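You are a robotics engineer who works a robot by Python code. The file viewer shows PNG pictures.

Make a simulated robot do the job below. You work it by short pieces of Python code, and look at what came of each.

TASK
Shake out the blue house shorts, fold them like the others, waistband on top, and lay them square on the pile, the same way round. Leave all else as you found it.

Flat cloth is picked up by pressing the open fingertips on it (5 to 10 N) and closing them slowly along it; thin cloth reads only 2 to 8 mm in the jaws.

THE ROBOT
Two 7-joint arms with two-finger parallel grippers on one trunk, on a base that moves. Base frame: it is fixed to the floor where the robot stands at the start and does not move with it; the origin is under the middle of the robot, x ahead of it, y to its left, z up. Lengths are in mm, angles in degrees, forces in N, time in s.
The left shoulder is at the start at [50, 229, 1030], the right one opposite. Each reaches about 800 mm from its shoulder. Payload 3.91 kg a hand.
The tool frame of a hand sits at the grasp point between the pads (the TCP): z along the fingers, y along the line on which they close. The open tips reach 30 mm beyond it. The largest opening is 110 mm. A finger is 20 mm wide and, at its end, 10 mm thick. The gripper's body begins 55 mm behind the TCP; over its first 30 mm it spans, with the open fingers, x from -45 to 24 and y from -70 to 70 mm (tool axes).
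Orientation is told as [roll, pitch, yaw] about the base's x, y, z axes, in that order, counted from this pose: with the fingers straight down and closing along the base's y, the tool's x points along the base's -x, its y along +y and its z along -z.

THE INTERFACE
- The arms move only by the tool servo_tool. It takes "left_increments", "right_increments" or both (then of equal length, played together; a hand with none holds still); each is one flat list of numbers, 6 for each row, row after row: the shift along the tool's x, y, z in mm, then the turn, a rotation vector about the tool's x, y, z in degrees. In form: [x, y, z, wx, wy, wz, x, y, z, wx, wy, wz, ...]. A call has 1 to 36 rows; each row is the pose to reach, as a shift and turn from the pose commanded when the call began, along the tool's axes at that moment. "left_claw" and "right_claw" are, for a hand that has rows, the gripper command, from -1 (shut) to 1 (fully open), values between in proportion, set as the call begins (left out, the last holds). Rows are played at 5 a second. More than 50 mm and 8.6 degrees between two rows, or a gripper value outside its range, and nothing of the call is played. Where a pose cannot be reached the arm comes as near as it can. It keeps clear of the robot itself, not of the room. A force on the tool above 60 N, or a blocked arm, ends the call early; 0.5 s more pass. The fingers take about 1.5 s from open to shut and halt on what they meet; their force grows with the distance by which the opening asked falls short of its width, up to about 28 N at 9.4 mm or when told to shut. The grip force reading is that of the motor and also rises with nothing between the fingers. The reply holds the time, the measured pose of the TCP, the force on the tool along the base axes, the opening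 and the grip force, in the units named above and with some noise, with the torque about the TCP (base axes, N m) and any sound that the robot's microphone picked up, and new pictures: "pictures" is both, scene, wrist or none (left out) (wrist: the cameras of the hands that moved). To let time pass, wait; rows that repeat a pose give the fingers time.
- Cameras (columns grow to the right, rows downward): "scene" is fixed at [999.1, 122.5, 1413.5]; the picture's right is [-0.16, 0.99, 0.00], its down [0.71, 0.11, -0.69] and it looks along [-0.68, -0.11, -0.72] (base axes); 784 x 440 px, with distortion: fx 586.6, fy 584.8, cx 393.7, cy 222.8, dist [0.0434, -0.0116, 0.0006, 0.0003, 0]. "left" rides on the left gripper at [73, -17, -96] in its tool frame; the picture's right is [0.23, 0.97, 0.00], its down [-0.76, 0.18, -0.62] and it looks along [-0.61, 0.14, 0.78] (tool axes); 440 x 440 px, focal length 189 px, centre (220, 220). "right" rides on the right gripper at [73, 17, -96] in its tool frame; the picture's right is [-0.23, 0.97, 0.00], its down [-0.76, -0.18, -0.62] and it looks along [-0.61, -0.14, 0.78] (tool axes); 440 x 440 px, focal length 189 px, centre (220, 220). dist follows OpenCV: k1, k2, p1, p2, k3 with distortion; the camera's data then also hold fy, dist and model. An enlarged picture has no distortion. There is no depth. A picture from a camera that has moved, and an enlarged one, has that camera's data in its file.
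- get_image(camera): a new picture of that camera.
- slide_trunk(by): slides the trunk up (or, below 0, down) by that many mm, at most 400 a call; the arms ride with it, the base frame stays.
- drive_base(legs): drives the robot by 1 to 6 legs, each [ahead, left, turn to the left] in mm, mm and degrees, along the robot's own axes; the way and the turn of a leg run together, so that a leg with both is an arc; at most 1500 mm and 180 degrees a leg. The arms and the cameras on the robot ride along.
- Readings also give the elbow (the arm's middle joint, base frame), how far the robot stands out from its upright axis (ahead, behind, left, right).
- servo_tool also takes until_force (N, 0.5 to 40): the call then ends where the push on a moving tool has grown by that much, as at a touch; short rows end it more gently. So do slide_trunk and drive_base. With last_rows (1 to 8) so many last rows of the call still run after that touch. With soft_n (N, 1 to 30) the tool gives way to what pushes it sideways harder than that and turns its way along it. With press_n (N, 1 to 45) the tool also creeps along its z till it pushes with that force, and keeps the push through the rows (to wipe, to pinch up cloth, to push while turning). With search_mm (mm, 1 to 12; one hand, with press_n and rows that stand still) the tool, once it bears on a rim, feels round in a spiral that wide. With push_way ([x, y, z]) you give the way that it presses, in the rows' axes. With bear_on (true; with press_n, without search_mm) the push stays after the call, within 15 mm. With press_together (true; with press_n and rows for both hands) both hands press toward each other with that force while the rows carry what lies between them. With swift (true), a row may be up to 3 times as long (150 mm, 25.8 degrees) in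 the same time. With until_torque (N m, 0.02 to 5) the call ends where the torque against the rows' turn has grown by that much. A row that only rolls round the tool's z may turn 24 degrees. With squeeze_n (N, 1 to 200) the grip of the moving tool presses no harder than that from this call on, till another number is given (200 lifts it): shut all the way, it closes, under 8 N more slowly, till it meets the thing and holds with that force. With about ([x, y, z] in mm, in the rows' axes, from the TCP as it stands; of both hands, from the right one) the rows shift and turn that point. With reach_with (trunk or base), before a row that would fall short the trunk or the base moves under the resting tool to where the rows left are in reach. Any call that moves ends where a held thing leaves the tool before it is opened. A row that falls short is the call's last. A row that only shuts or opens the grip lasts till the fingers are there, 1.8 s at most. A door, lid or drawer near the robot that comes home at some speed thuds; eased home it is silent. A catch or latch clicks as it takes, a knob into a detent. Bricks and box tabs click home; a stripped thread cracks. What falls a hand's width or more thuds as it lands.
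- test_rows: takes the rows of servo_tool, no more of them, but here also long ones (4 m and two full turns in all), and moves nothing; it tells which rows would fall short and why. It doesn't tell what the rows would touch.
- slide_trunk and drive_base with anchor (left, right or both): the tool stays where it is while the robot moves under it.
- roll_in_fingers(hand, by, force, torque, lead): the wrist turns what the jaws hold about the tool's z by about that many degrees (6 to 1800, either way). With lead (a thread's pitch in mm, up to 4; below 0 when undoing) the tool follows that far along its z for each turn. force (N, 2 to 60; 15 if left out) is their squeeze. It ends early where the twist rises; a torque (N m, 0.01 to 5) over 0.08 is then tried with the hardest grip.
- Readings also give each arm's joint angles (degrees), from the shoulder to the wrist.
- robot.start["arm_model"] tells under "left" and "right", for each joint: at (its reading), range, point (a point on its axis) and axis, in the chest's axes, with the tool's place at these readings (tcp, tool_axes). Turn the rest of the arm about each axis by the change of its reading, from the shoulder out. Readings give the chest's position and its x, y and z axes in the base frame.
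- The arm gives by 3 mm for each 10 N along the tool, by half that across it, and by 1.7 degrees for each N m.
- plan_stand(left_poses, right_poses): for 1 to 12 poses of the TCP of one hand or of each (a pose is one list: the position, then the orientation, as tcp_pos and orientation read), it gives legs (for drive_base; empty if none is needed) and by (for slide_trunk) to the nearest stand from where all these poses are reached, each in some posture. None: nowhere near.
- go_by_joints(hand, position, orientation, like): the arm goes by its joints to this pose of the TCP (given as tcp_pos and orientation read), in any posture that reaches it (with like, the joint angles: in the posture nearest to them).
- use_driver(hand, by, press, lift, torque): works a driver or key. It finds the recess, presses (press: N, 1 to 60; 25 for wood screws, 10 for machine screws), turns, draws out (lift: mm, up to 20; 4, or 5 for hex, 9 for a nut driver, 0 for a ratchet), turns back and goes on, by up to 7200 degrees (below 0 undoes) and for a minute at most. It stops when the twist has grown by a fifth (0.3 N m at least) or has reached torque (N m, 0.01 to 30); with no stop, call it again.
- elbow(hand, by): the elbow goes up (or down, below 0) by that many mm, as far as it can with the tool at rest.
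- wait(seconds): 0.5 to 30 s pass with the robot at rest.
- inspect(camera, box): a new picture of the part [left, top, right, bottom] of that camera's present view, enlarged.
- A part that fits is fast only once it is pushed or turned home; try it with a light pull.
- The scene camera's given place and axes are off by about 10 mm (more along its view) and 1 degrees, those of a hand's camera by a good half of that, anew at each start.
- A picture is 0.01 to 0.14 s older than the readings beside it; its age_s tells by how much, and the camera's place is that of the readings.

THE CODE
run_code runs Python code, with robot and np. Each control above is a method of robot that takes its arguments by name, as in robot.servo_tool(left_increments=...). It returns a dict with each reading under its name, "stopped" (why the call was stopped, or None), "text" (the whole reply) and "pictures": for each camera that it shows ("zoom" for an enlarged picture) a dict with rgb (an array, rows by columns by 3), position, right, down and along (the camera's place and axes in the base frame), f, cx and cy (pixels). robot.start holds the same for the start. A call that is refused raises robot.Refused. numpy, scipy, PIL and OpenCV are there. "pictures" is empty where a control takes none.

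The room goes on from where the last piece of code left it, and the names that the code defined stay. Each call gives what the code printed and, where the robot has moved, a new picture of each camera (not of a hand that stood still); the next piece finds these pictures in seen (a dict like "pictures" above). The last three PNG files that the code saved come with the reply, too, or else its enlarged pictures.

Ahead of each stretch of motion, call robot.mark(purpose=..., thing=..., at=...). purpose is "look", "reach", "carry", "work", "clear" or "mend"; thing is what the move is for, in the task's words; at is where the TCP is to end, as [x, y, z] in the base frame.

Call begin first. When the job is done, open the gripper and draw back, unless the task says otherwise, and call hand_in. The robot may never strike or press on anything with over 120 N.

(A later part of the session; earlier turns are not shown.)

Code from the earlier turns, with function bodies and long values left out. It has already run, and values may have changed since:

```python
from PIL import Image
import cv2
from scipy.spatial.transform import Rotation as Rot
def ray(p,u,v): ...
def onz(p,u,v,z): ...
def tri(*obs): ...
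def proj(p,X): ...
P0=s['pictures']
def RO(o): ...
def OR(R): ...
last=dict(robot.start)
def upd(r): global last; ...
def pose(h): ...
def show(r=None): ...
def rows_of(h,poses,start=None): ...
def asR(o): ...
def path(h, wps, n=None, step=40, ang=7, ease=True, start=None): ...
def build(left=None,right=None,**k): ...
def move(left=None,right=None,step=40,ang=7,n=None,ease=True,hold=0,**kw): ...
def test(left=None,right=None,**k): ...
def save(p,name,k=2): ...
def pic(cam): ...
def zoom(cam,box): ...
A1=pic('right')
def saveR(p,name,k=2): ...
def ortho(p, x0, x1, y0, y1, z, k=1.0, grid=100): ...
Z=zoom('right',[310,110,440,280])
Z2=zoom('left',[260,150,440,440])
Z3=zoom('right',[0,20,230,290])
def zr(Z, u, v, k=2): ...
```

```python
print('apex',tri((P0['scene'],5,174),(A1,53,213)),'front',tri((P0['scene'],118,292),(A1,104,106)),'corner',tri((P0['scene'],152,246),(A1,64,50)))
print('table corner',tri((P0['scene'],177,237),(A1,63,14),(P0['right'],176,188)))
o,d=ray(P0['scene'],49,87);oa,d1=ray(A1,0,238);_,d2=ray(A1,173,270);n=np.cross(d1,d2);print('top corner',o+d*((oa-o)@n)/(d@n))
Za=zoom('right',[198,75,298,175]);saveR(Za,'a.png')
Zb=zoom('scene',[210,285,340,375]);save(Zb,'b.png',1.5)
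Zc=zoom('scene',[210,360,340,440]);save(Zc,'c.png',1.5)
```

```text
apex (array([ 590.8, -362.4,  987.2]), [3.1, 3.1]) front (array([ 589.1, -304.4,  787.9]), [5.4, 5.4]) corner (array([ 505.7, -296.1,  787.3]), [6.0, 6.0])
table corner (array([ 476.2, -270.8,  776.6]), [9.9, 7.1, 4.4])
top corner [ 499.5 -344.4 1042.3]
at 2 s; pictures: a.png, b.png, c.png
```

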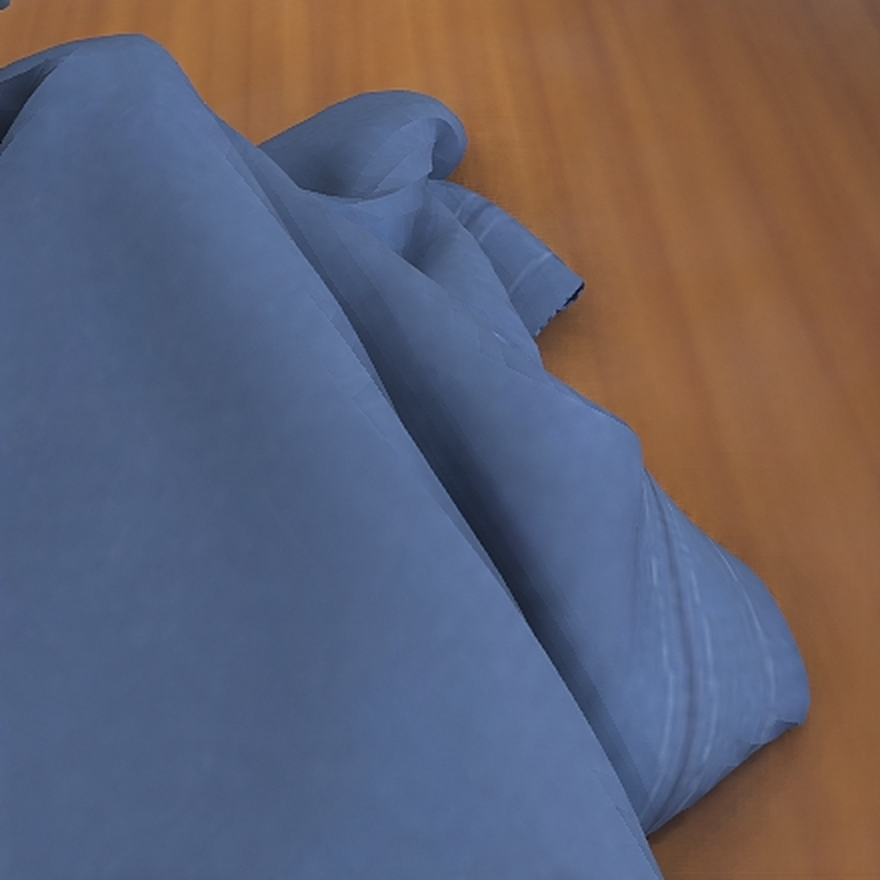

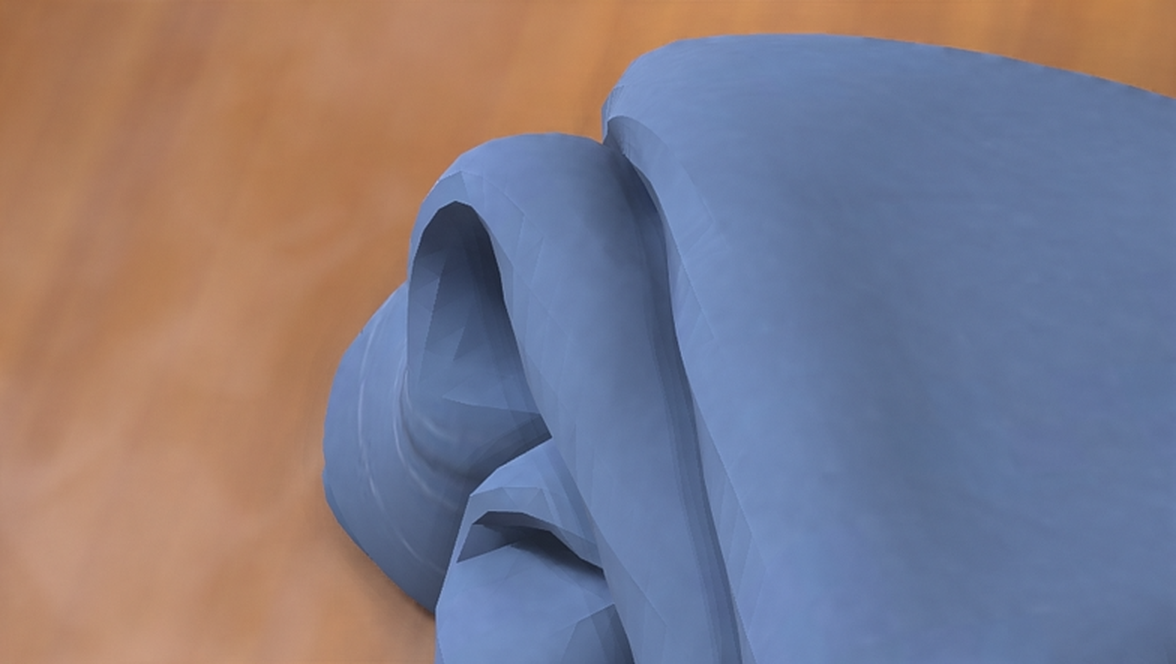

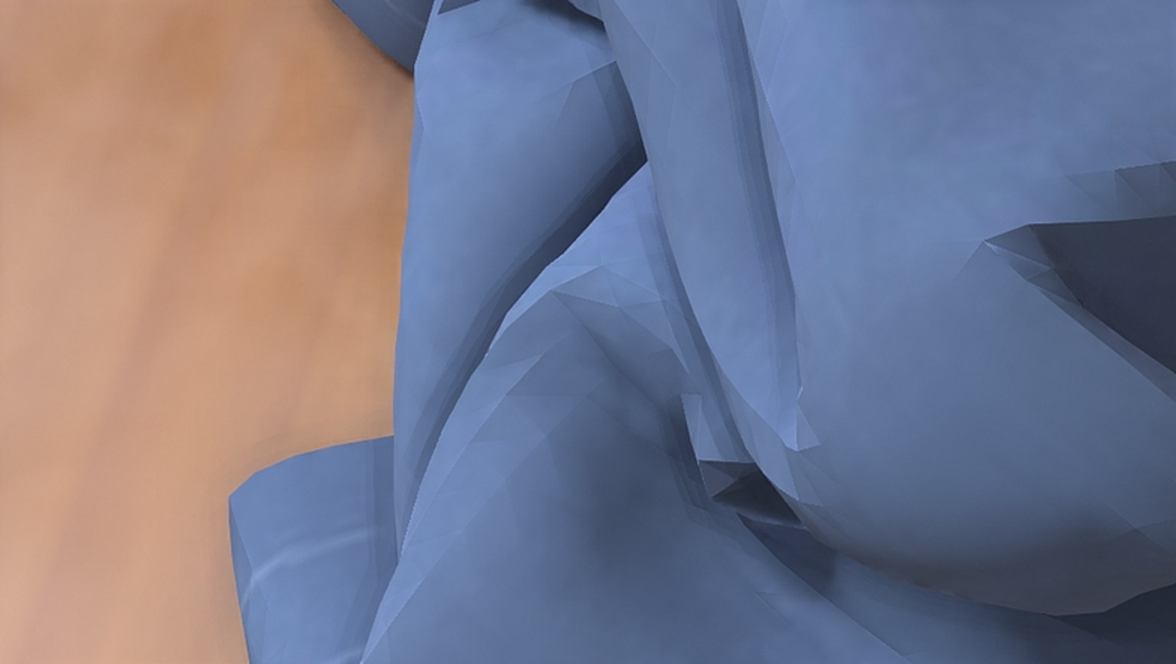

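```python
from scipy.optimize import least_squares
AM=robot.start['arm_model']
def fk(h,q,full=False):
    m=AM[h];R=np.eye(3);t=np.zeros(3);pts=[]
    for i in range(7):
        p=np.array(m['point'][i]);a=np.array(m['axis'][i]);a=a/np.linalg.norm(a)
        pts.append(R@p+t)
        Ri=Rot.from_rotvec(a*np.radians(q[i]-m['at'][i])).as_matrix()
        t=R@(p-Ri@p)+t;R=R@Ri
    out=(R@np.array(m['tcp'])+t,R@np.array(m['tool_axes']).T)
    return out+(pts,) if full else out
def chest(): return np.array(last['chest position'],float),np.array(last['chest axes'],float).T
def ik(h,p,R,q0=None,ch=None,w=0.02):
    c,C=ch or chest();pl=C.T@(np.array(p,float)-c);Rl=C.T@asR(R)
    q0=np.array(q0 if q0 is not None else last[h+'_joint angles'],float);rg=np.array(AM[h]['range'],float)
    def f(q):
        a,B=fk(h,q);return np.r_[a-pl,5*Rot.from_matrix(B.T@Rl).as_rotvec(degrees=True),w*(q-q0)]
    r=least_squares(f,np.clip(q0,rg[:,0]+.5,rg[:,1]-.5),bounds=(rg[:,0],rg[:,1]))
    return r.x,np.linalg.norm(r.fun[:6]),C@fk(h,r.x,True)[2][3]+c
def CH(x,y,hd,z): return np.array([x,y,z],float),Rot.from_euler('z',hd,degrees=True).as_matrix()
print(fk('right',last['right_joint angles'])[0]+chest()[0])
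for h,p in(('right',[760,-70,800]),('right',[640,-90,800]),('left',[760,-70,800]),('left',[640,250,800])):
    for yaw in(-135,-90,-45,0,45,90,135):
        q,e,el=ik(h,p,[0,0,yaw],ch=CH(220,40,0,1130));print(h,p,yaw,q,round(e,1),el)
```

```text
[ 499.2 -101.1 1079.6]
right [760, -70, 800] -135 [  74.    21.1  -89.9   69.8 -102.2   79.6    4.7] 0.0 [ 554.9 -282.  1048.2]
right [760, -70, 800] -90 [ 75.7  21.1 -92.8  69.8 -99.9  78.  -39.9] 0.0 [ 557.  -281.9 1055.8]
right [760, -70, 800] -45 [ 76.9  21.  -94.9  69.8 -98.4  76.9 -84.7] 0.0 [ 558.4 -281.5 1061.1]
right [760, -70, 800] 0 [  77.8   20.9  -96.4   69.8  -97.2   76.  -129.6] 0.0 [ 559.5 -281.2 1064.9]
right [760, -70, 800] 45 [  84.    20.2 -107.2   71.6  -90.1   69.8 -172. ] 6.1 [ 565.3 -278.1 1093.1]
right [760, -70, 800] 90 [ 107.3    9.1 -147.    96.6  -98.6   33.3 -172. ] 103.2 [ 568.9 -227.2 1205.5]
right [760, -70, 800] 135 [ 104.7   12.  -147.   105.4 -140.4   30.  -172. ] 175.9 [ 569.7 -243.  1191.2]
right [640, -90, 800] -135 [  68.2   36.8  -88.7  103.8 -109.8   82.9   23.1] 0.0 [ 511.9 -358.5 1033.9]
right [640, -90, 800] -90 [  72.6   36.7  -94.2  103.8 -107.3   79.4  -20.7] 0.0 [ 518.3 -358.1 1050.8]
right [640, -90, 800] -45 [  76.1   36.4  -98.5  103.8 -105.3   76.7  -64.9] 0.0 [ 523.  -356.9 1064.2]
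right [640, -90, 800] 0 [  78.9   35.9 -102.   103.8 -103.6   74.4 -109.3] 0.0 [ 526.7 -355.2 1075.2]
right [640, -90, 800] 45 [  81.2   35.5 -104.9  103.8 -102.3   72.5 -153.8] 0.0 [ 529.7 -353.3 1084.4]
right [640, -90, 800] 90 [ 111.1   14.6 -147.   112.6  -98.3   36.2 -172. ] 46.2 [ 558.5 -256.5 1223.4]
right [640, -90, 800] 135 [ 111.3    7.7 -147.   123.9 -129.4   40.1 -172. ] 125.5 [ 563.8 -219.7 1226.3]
left [760, -70, 800] -135 [ 74.1 -23.  -90.1  21.5  78.8 -78.2 -89.4] 4.5 [ 536.8  129.5 1053.6]
left [760, -70, 800] -90 [ 74.  -23.  -90.1  21.5  78.7 -78.2 -44.4] 4.6 [ 536.8  129.5 1053.6]
left [760, -70, 800] -45 [ 74.  -23.  -90.1  21.5  78.7 -78.2   0.6] 4.6 [ 536.8  129.5 1053.6]
left [760, -70, 800] 0 [ 74.  -23.  -90.   21.5  78.6 -78.2  45.6] 4.5 [ 536.8  129.5 1053.6]
left [760, -70, 800] 45 [ 74.  -23.  -90.   21.5  78.6 -78.2  90.6] 4.5 [ 536.8  129.5 1053.5]
left [760, -70, 800] 90 [ 74.  -23.  -89.9  21.5  78.5 -78.2 135.6] 4.5 [ 536.8  129.5 1053.5]
left [760, -70, 800] 135 [ 60.3 -23.  -39.4  30.7  25.2 -89.3 172. ] 21.9 [ 521.1  136.1 1004.4]
left [640, 250, 800] -135 [ 74.9  49.2 -97.1 106.8  74.8 -75.3 -74.9] 0.0 [ 479.3  490.8 1070.9]
left [640, 250, 800] -90 [ 72.6  49.4 -94.2 106.8  73.8 -76.8 -30.3] 0.0 [ 476.6  491.3 1063.8]
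left [640, 250, 800] -45 [ 70.1  49.5 -91.  106.8  72.7 -78.5  14.2] 0.0 [ 473.6  491.5 1055.8]
left [640, 250, 800] 0 [ 67.2  49.4 -87.4 106.8  71.4 -80.3  58.6] 0.0 [ 470.2  491.5 1046.9]
left [640, 250, 800] 45 [ 64.   49.3 -83.3 106.8  70.  -82.4 102.8] 0.0 [ 466.3  490.9 1036.7]
left [640, 250, 800] 90 [ 60.1  48.9 -78.3 106.8  68.2 -84.8 146.9] 0.0 [ 461.6  489.5 1024.4]
left [640, 250, 800] 135 [  25.9   28.9  -29.8  106.8   40.  -112.6  172. ] 0.0 [406.3 410.  889.1]
at 2 s; pictures: none, as the robot has not moved
```

```python
robot.mark(purpose='reach',thing='the blue house shorts',at=[720,0,1250])
r=upd(robot.slide_trunk(by=170));show(r)
r=upd(robot.drive_base(legs=[[215,100,0]]));show(r);print(r['text'])
A2=pic('right');saveR(A2,'a.png')
B2=pic('left');saveR(B2,'b.png')
```

```text
t 4.5 stopped None
  left [449.8, 196.3, 1187.4] [0.0, 0.2, 0.0] F [0.7, 0.1, 0.0] gap 109.8 grip 0.0 q [99.0, 40.7, -69.6, 96.3, 100.6, -115.2, 59.2] el [294.9, 415.5, 1245.6]
  right [498.3, -100.2, 1248.9] [0.1, -29.9, -0.3] F [-0.1, 0.9, 0.4] gap 110.0 grip 0.1 q [115.3, 30.0, -82.6, 97.3, -93.4, 95.6, -112.8] el [301.9, -366.6, 1321.6]
t 6.6 stopped None
  left [655.3, 294.5, 1188.0] [0.1, 0.0, 0.2] F [0.3, -0.3, 0.6] gap 109.8 grip 0.2 q [99.0, 40.6, -69.5, 96.2, 100.6, -115.2, 59.2] el [499.0, 516.8, 1246.4]
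  right [707.8, 0.6, 1249.5] [0.1, -29.9, 0.0] F [0.1, 0.1, 0.2] gap 110.0 grip 0.0 q [115.4, 30.0, -82.6, 97.3, -93.3, 95.6, -112.9] el [511.8, -267.6, 1321.0]
clock: 6.6
left_tcp_pos: [655.3, 294.5, 1188.0]
left_orientation: [0.1, 0.0, 0.2]
left_contact_force: [0.3, -0.3, 0.6]
left_wrist_torque: [0.01, 0.01, 0.02]
left_finger_gap: 109.8
left_grip_force: 0.2
left_joint angles: [99.0, 40.6, -69.5, 96.2, 100.6, -115.2, 59.2]
left_elbow: [499.0, 516.8, 1246.4]
right_tcp_pos: [707.8, 0.6, 1249.5]
right_orientation: [0.1, -29.9, 0.0]
right_contact_force: [0.1, 0.1, 0.2]
right_wrist_torque: [0.01, -0.04, -0.01]
right_finger_gap: 110.0
right_grip_force: 0.0
right_joint angles: [115.4, 30.0, -82.6, 97.3, -93.3, 95.6, -112.9]
right_elbow: [511.8, -267.6, 1321.0]
trunk travel left (down, up): [-420.0, 83.0]
robot x, y, heading: [206.0, 96.9, 0.3]
stands out: [523.0, 295.0, 487.0, 429.0]
chest position: [208.1, 99.2, 1200.6]
chest axes: [[1.0, 0.004, -0.0003], [-0.004, 1.0, -0.0002], [0.0003, 0.0002, 1.0]]
at 7 s; pictures: scene, right, left, a.png, b.png
```

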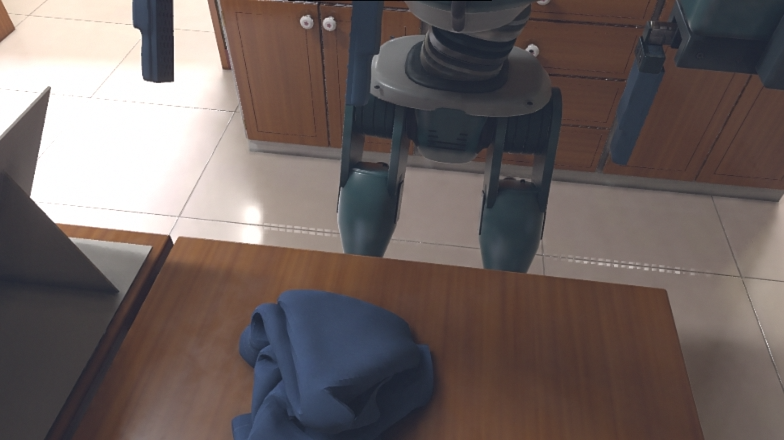

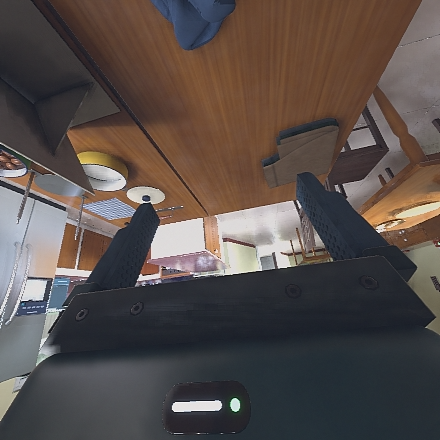

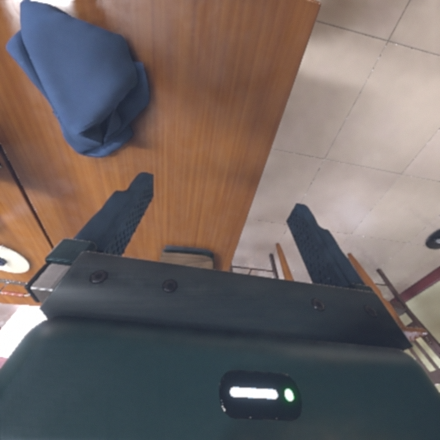

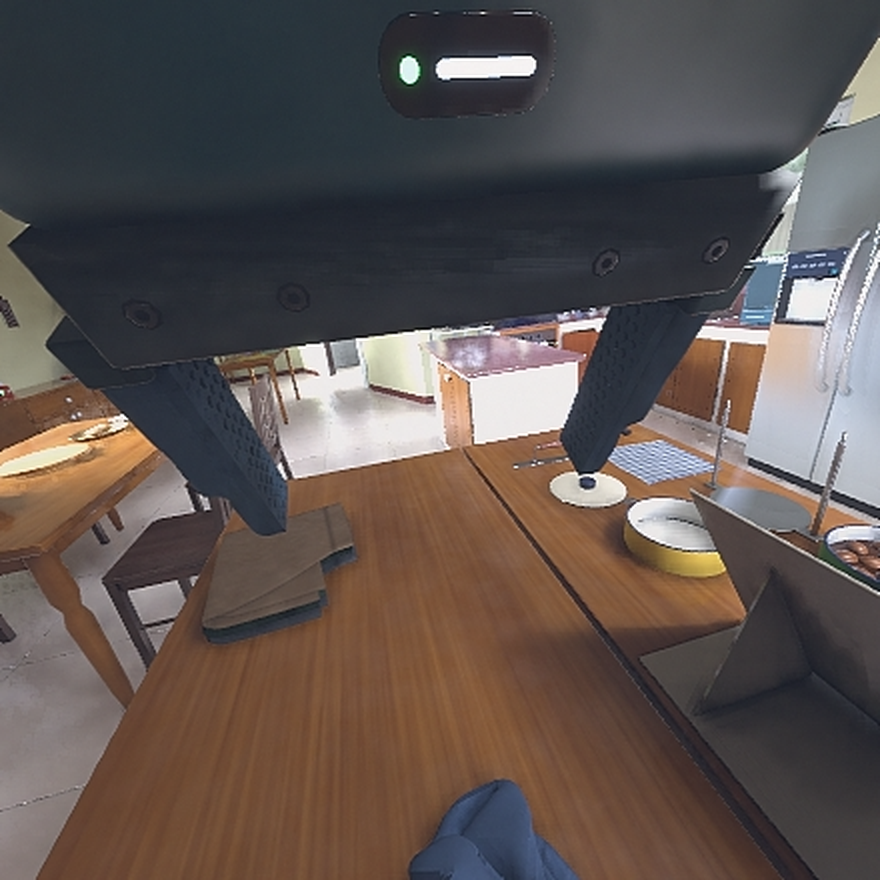

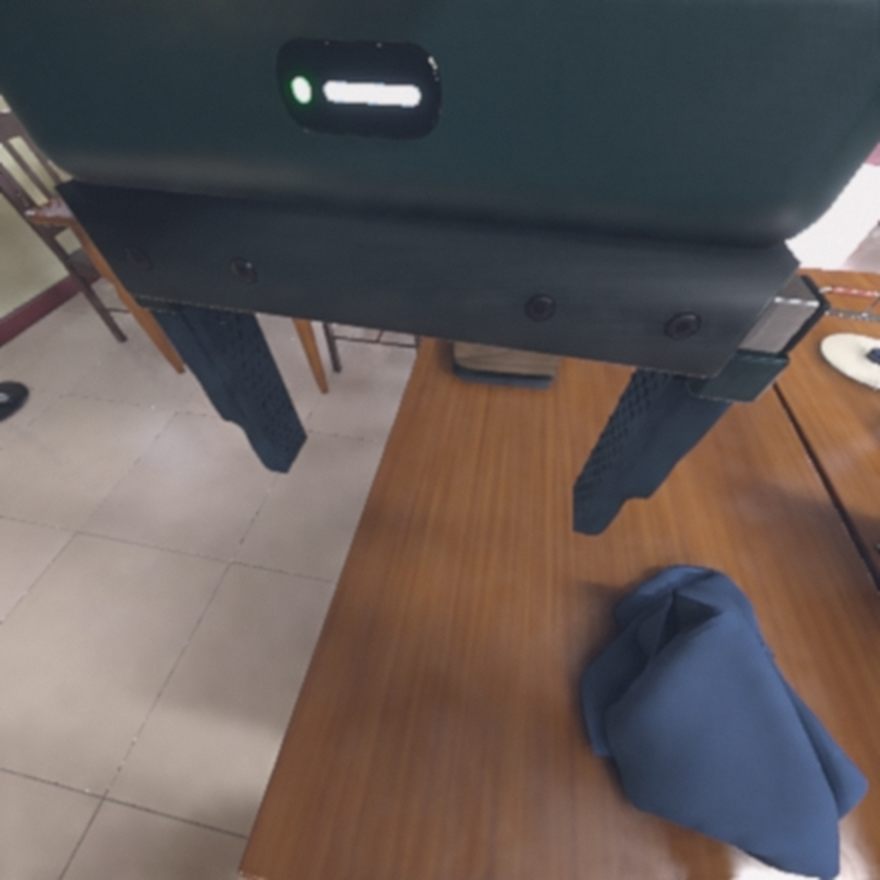

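```python
ZP=zoom('right',[252,105,352,205]);saveR(ZP,'a.png')
ZPL=zoom('left',[150,220,230,300]);saveR(ZPL,'c.png')
Image.fromarray(ortho(ZP,1050,1550,50,480,815,2,50)).save('b.png')
```

```text
at 7 s; pictures: a.png, c.png, b.png
```

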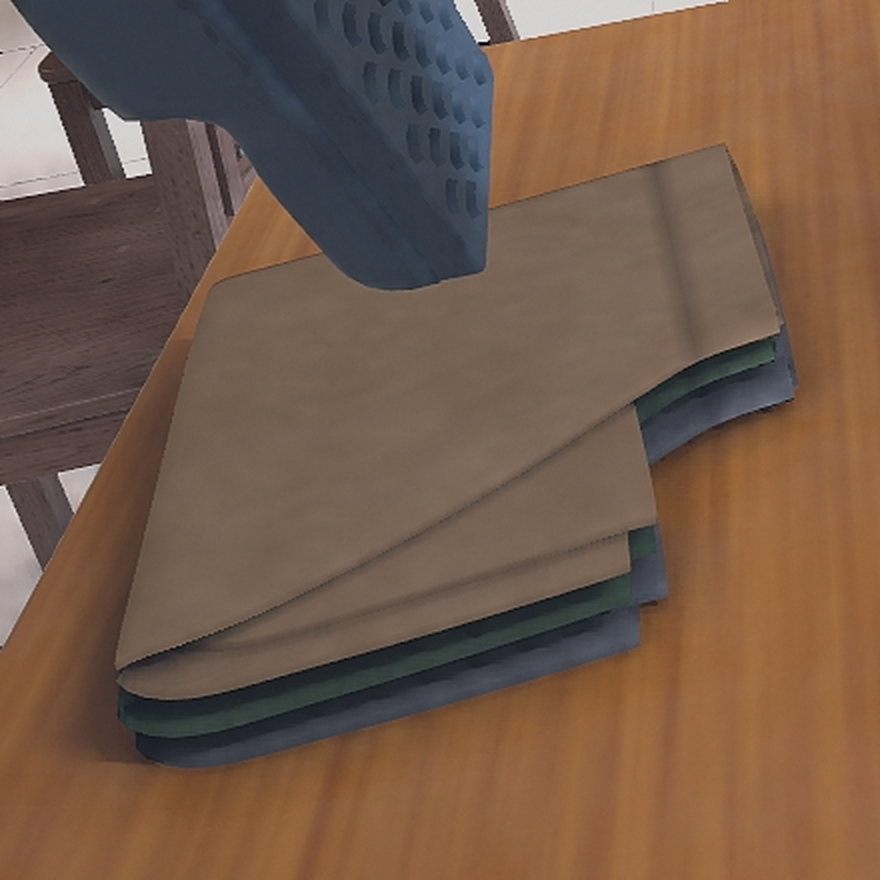

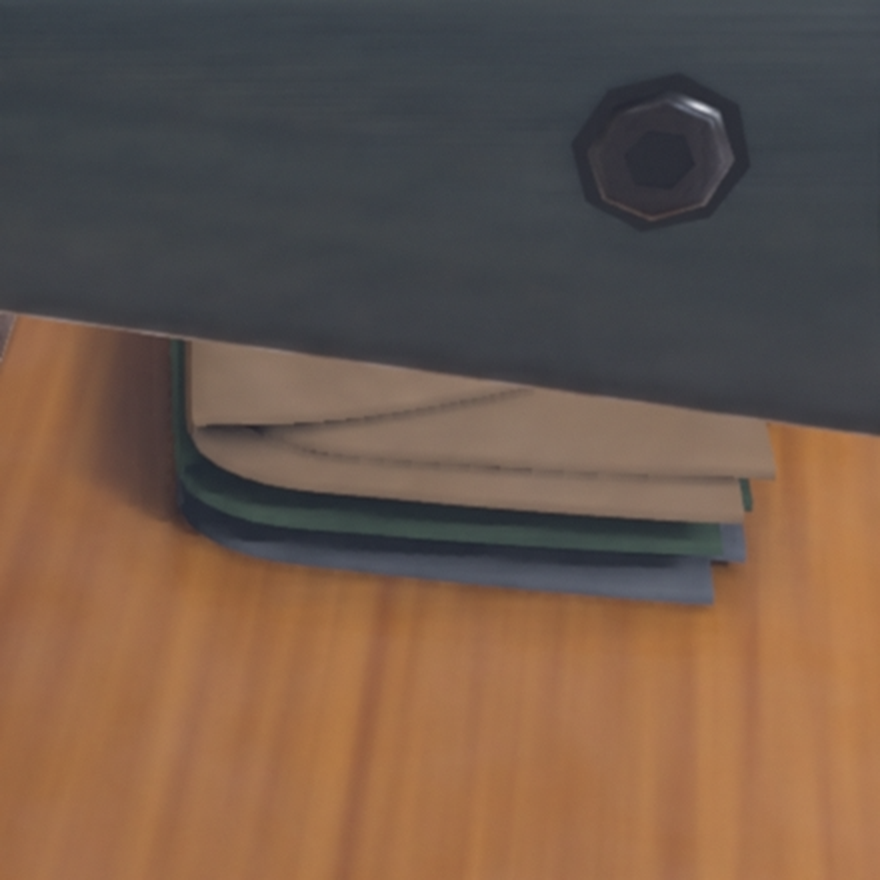

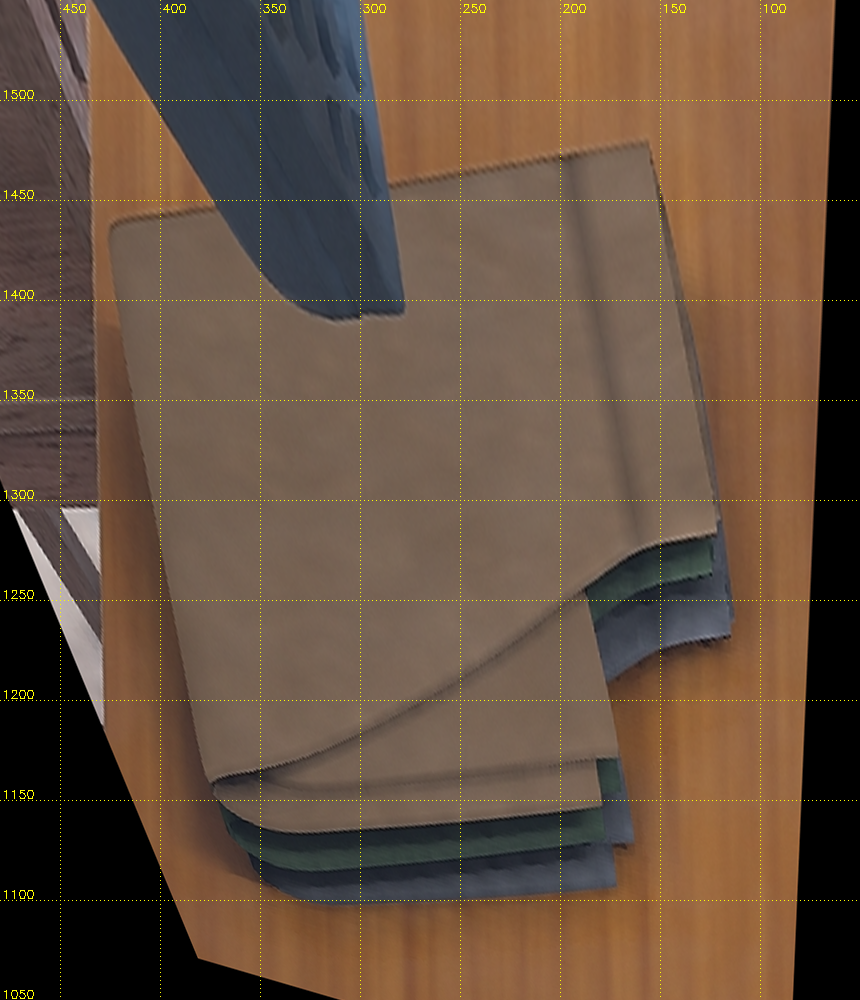

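```python
W=[([735,-90,1000],[0,0,-60])]
test(right=W)
robot.mark(purpose='reach',thing='waistband of the blue house shorts',at=[735,-90,1000])
r=move(right=W,right_claw=0.3)
A3=pic('right');save(A3,'a.png')
Image.fromarray(ortho(A3,520,920,-220,180,790,2,50)).save('b.png')
```

```text
every row is in reach
t 9.1 stopped None
  left [655.4, 294.5, 1188.1] [0.1, 0.0, 0.2] F [0.2, -0.8, 0.5] gap 109.8 grip 0.0 q [98.9, 40.7, -69.6, 96.3, 100.6, -115.1, 59.2] el [498.6, 515.7, 1246.9]
  right [736.2, -90.7, 999.4] [0.2, -0.2, -60.3] F [0.2, 0.9, 0.5] gap 72.1 grip 0.0 q [90.0, 36.9, -92.3, 84.7, -90.0, 87.6, -71.8] el [520.5, -299.0, 1201.1]
at 9 s; pictures: scene, right, a.png, b.png
```

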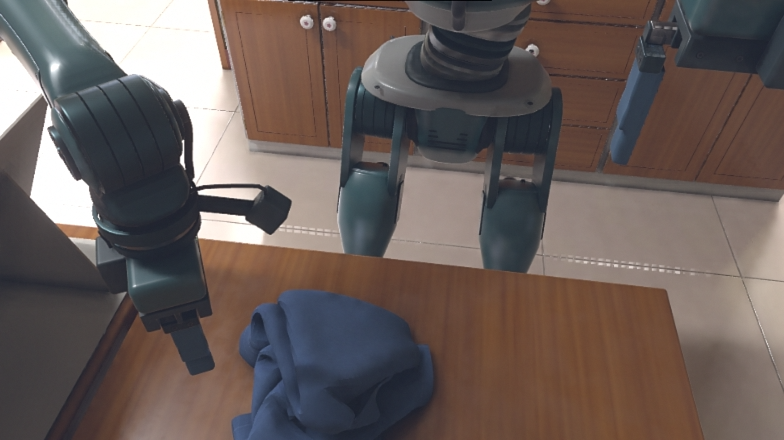

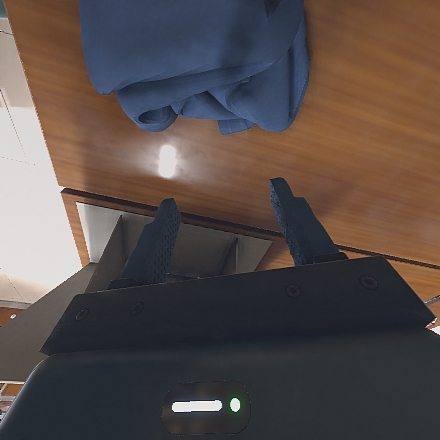

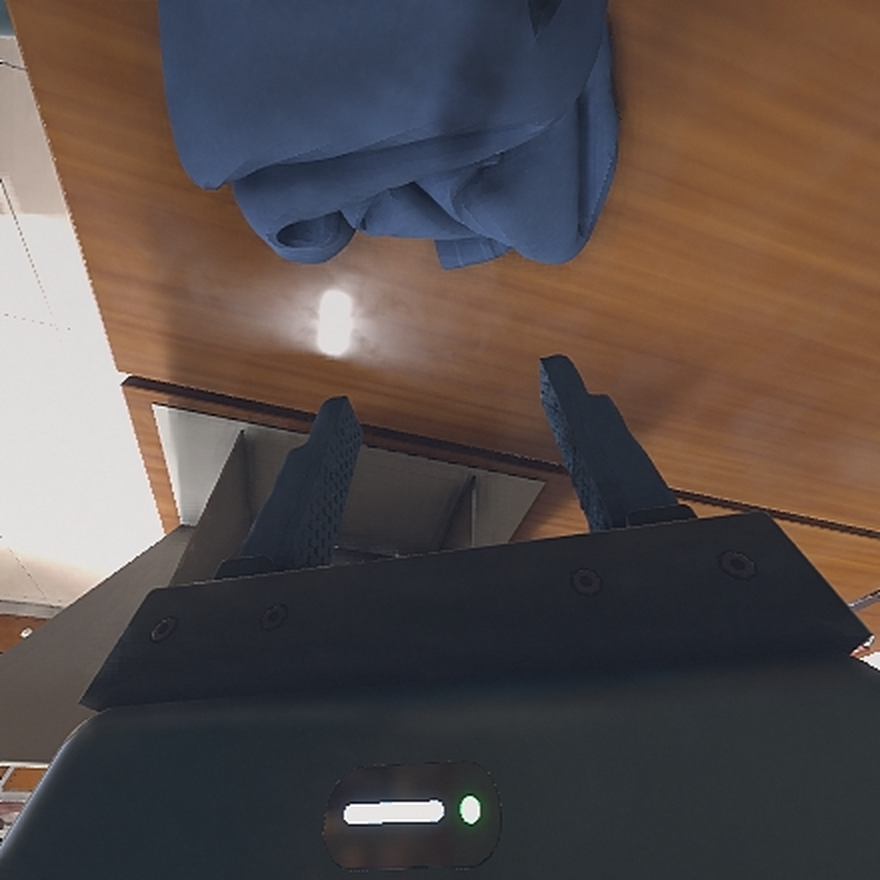

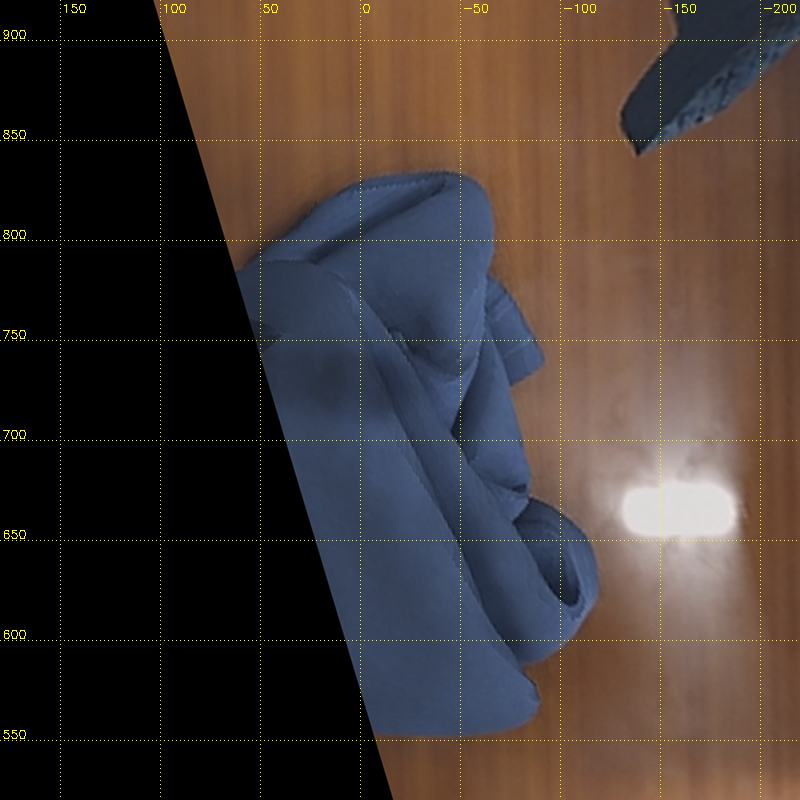

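```python
Z4=zoom('right',[200,75,280,155]);save(Z4,'a.png')
Z5=zoom('right',[110,70,190,150]);save(Z5,'b.png')
def zs(u,v,k): return (u+.5)/k-.5,(v+.5)/k-.5
print('corner',tri((Za,*zr(Za,583,285)),(A3,222,134)),tri((Za,*zr(Za,583,285)),(Zc,*zs(230,497,1.5))),tri((A3,222,134),(Zc,*zs(230,497,1.5))))
Z6=zoom('scene',[220,260,470,440]);save(Z6,'c.png',1.5)
```

```text
corner (array([739.5, -89.5, 794.7]), [1.0, 1.0]) (array([738.1, -93.2, 797.9]), [5.0, 5.0]) (array([740.1, -92.7, 802.4]), [4.0, 4.0])
at 9 s; pictures: a.png, b.png, c.png
```

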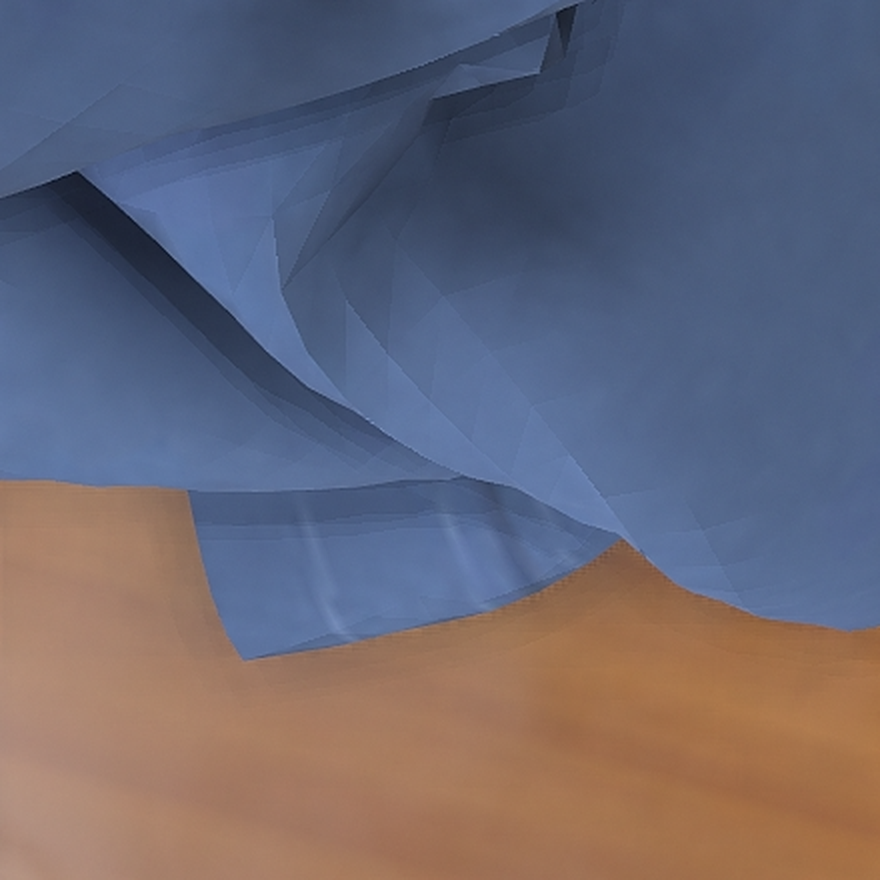

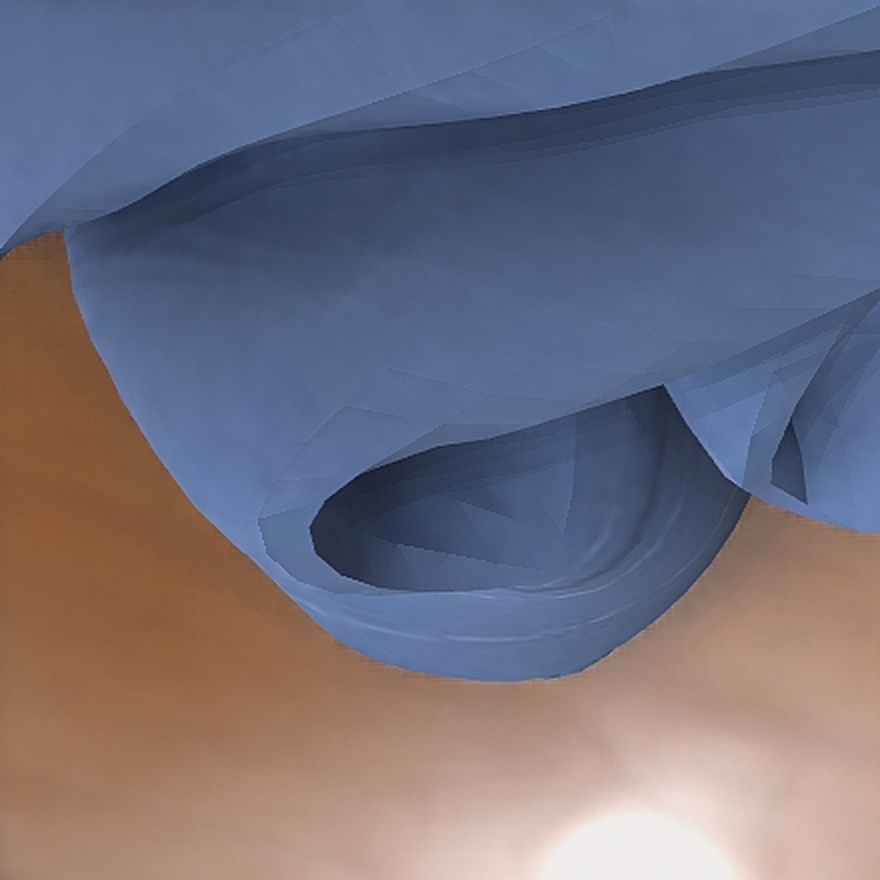

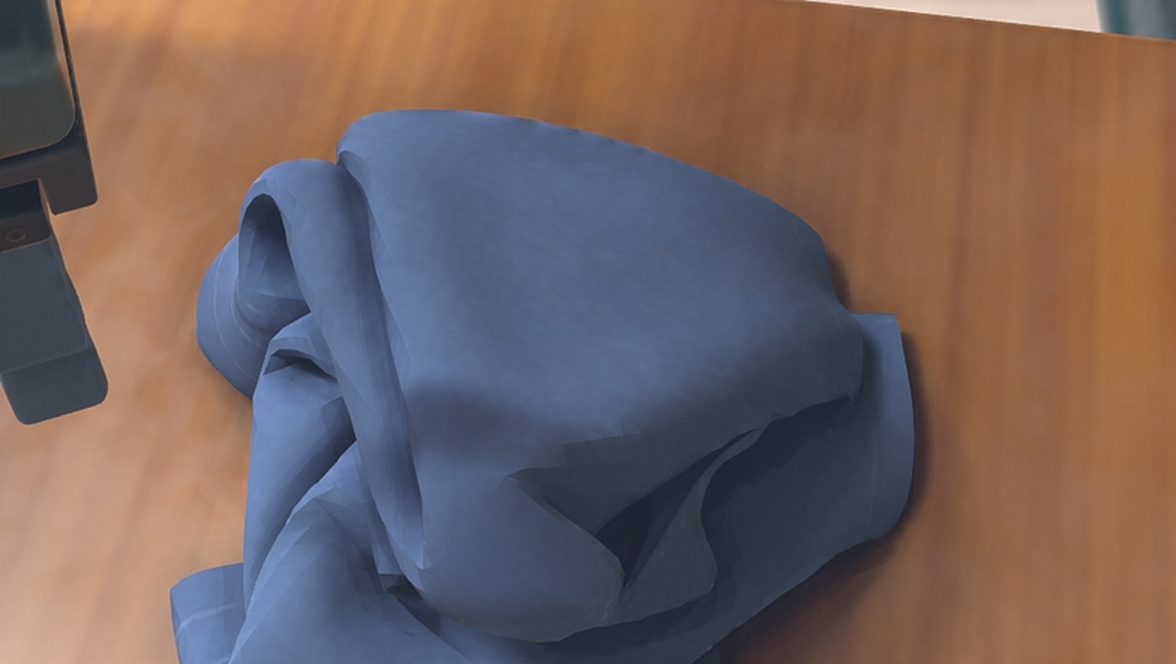

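```python
def claw(g): return float(np.clip(g/55-1,-1,1))
robot.mark(purpose='reach',thing='waistband corner of the blue house shorts',at=[746,-78,812])
r=move(right=[([746,-80,865],[0,0,-59])],right_claw=claw(42))
A4=pic('right')
def tips(h,p,im=None,k=2):
    t,R=pose(h);g=last[h+'_finger_gap']/2
    return np.array([t+R@np.array([x,y,30]) for y in(-g,g) for x in(-10,10)])
def annot(p,pts,name,k=2,col=(255,255,0),rot=False):
    im=cv2.resize(p['rgb'],None,fx=k,fy=k,interpolation=cv2.INTER_CUBIC)
    for u,v in proj(p,pts): cv2.circle(im,(int((u+.5)*k),int((v+.5)*k)),3,col,-1)
    Image.fromarray(im[::-1,::-1] if rot else im).save(name)
Z7=zoom('right',[160,100,300,240]);T=tips('right',Z7)
T2=T.copy();T2[:,2]=790
annot(Z7,np.r_[T,T2,[[739.5,-89.5,794.7]]],'a.png')
Z8=zoom('scene',[170,340,330,440]);annot(Z8,np.r_[T,T2,[[739.5,-89.5,794.7]]],'b.png',1.5)
```

```text
t 10.5 stopped None
  left [655.4, 294.5, 1188.3] [0.1, 0.0, 0.2] F [0.8, 0.1, -0.3] gap 109.8 grip 0.1 q [99.0, 40.7, -69.6, 96.3, 100.6, -115.1, 59.2] el [498.6, 515.7, 1246.9]
  right [743.3, -79.7, 865.6] [0.0, 0.2, -58.8] F [0.0, 0.5, 0.1] gap 41.9 grip 0.0 q [77.1, 31.2, -96.3, 74.6, -97.2, 74.7, -76.0] el [529.3, -271.9, 1137.7]
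at 10 s; pictures: scene, right, a.png, b.png
```

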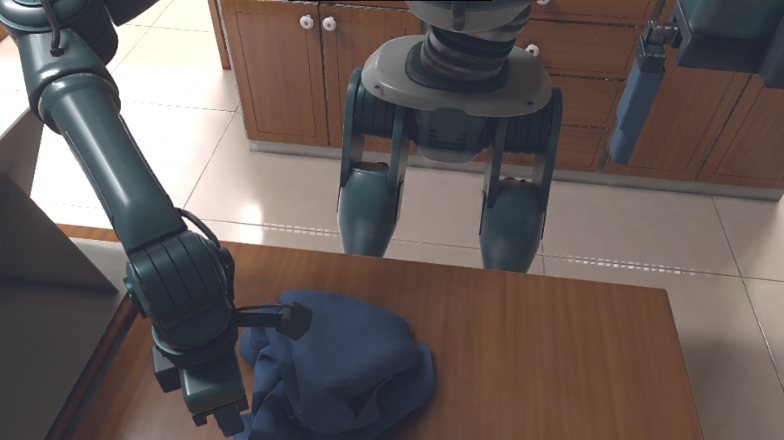

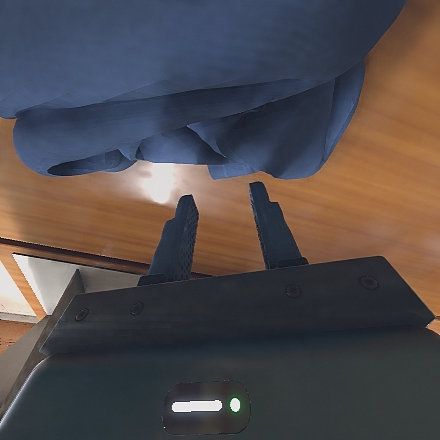

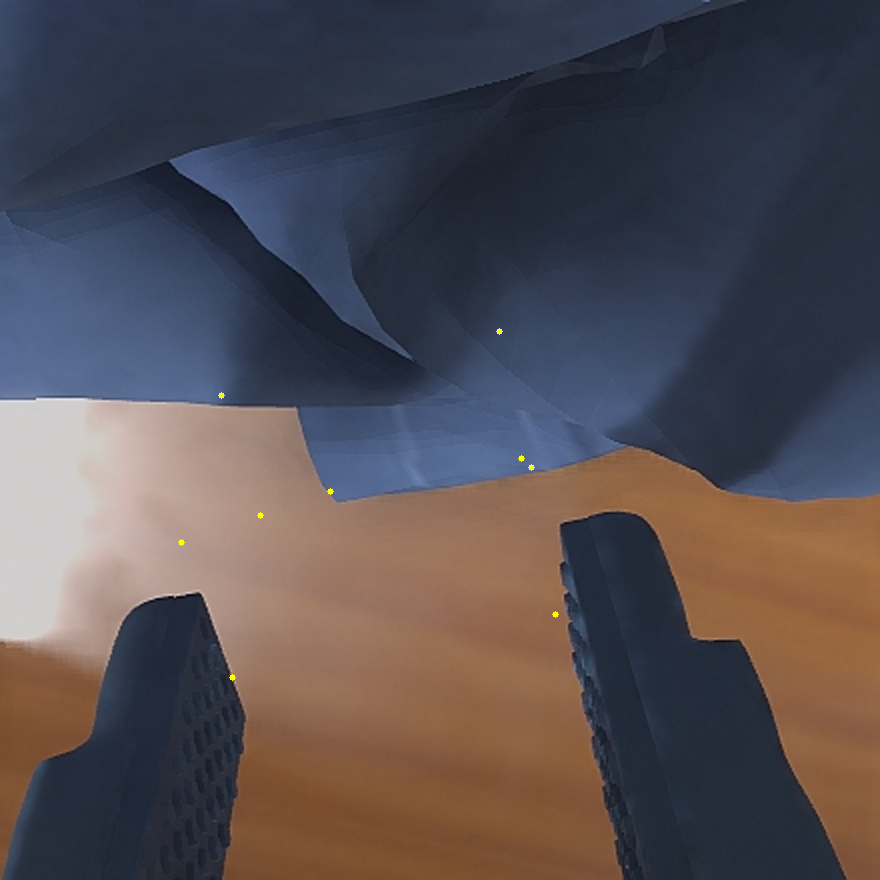

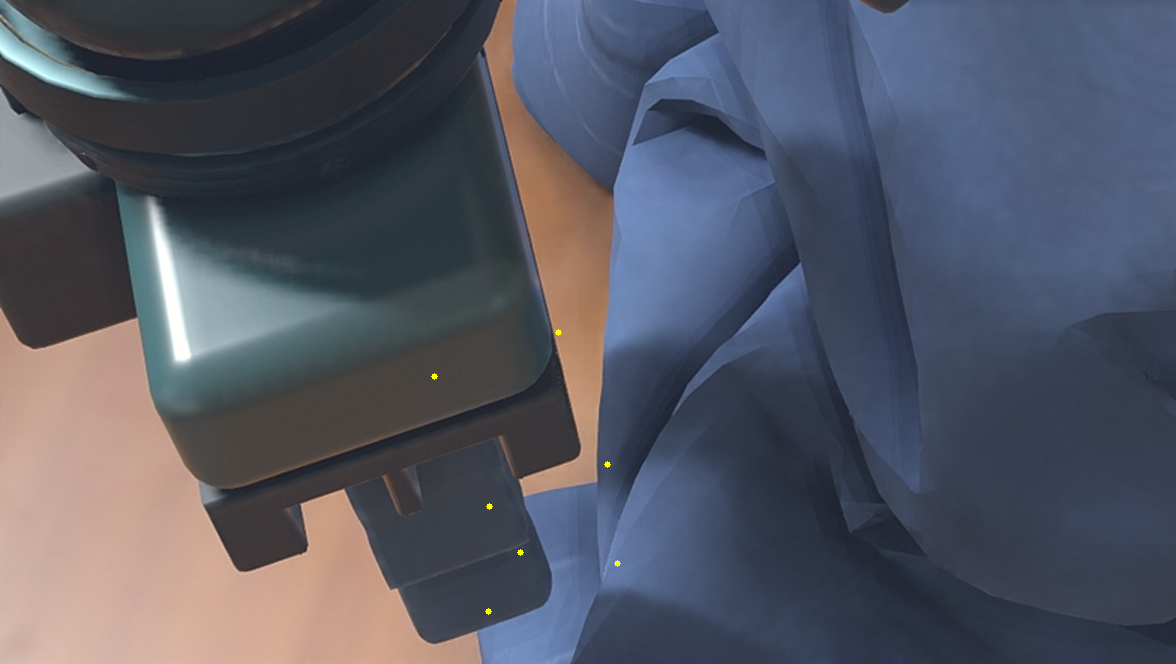

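```python
p,R=pose('right')
r=upd(robot.servo_tool(right_increments=rows_of('right',[([744.5,-79,z],R) for z in(850,838,830,824,819,814,809,804,800)]),until_force=4));show(r)
A5=pic('right');Z9=zoom('right',[160,100,300,240]);save(Z9,'a.png')
```

```text
t 13.5 stopped stopped in row 8 (right hand): the force on the tool changed by as much as was asked; the commanded pose now lies on the row's line, as far along as the tool got
  left [655.0, 294.8, 1188.3] [0.1, 0.0, 0.2] F [-0.5, 0.3, -0.1] gap 109.8 grip 0.0 q [98.9, 40.7, -69.6, 96.3, 100.6, -115.1, 59.2] el [498.6, 515.7, 1246.9]
  right [746.7, -78.6, 814.4] [0.0, 0.1, -58.8] F [0.0, -0.3, 2.0] gap 41.9 grip 0.0 q [72.1, 27.6, -97.5, 67.6, -99.2, 69.6, -78.2] el [525.6, -256.7, 1110.4]
at 13 s; pictures: scene, right, a.png
```

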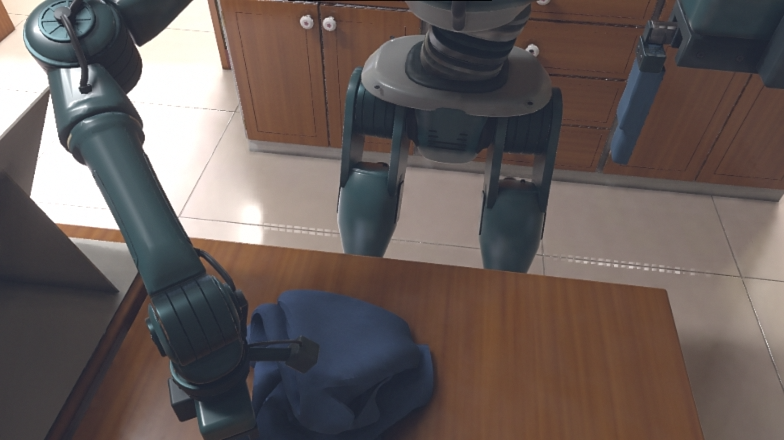

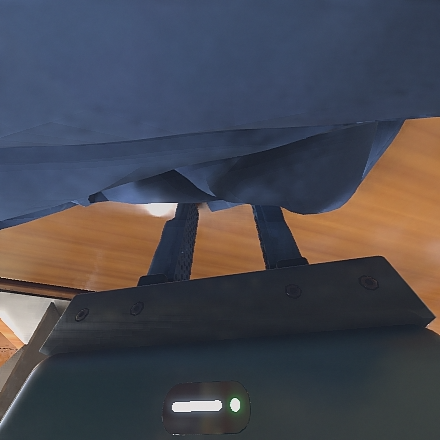

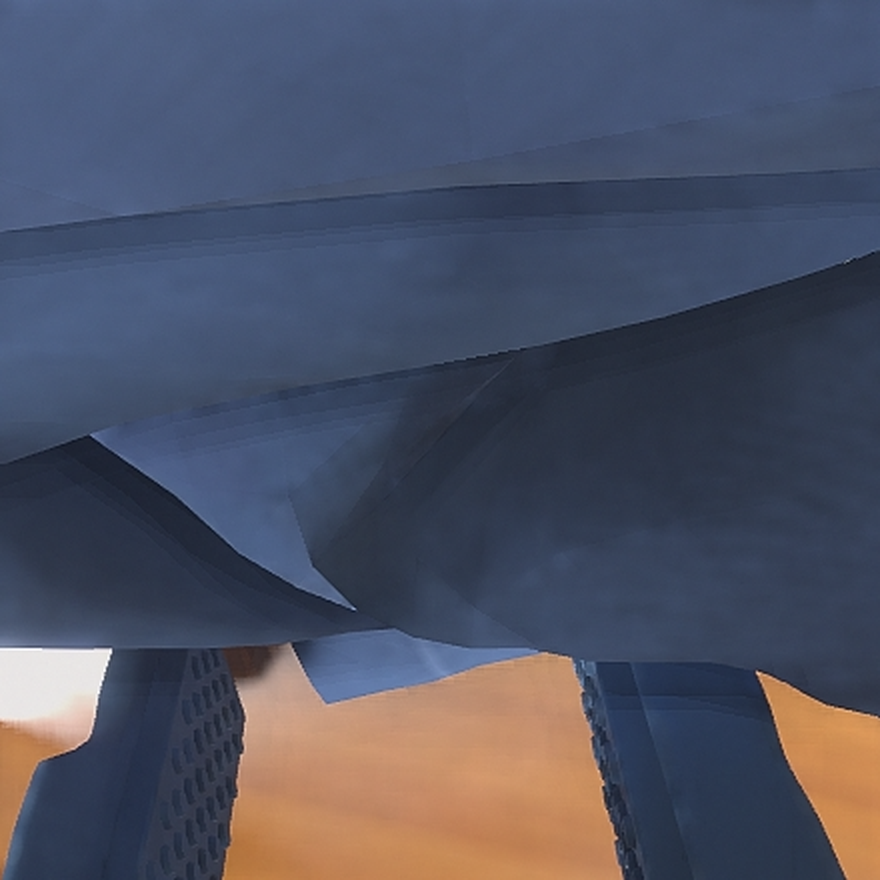

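```python
r=upd(robot.servo_tool(right_increments=[0]*6*3,press_n=7));show(r)
r=upd(robot.servo_tool(right_increments=[0]*6*6,press_n=7,right_claw=-1));show(r)
Z9=zoom('right',[160,130,300,270]);save(Z9,'a.png')
```

```text
t 14.2 stopped None
  left [654.9, 294.7, 1188.5] [0.1, 0.0, 0.2] F [0.4, -0.9, -0.3] gap 109.8 grip 0.0 q [99.0, 40.7, -69.6, 96.3, 100.6, -115.1, 59.2] el [498.6, 515.7, 1246.9]
  right [747.3, -77.7, 812.1] [0.1, 0.1, -58.8] F [0.1, -0.6, 5.6] gap 41.9 grip 0.1 q [71.9, 27.7, -97.5, 67.8, -99.3, 69.3, -78.1] el [530.1, -255.5, 1111.2]
t 16.2 stopped None
  left [654.9, 294.9, 1188.5] [0.1, 0.0, 0.2] F [-0.9, -0.4, 0.0] gap 109.8 grip 0.0 q [99.0, 40.7, -69.6, 96.3, 100.6, -115.1, 59.2] el [498.6, 515.7, 1246.9]
  right [747.4, -77.5, 812.2] [0.4, 0.1, -58.9] F [0.8, 0.9, 8.6] gap 3.5 grip 27.7 q [71.9, 27.7, -97.4, 67.9, -99.4, 69.2, -78.0] el [530.1, -255.5, 1111.2]
at 16 s; pictures: scene, right, a.png
```

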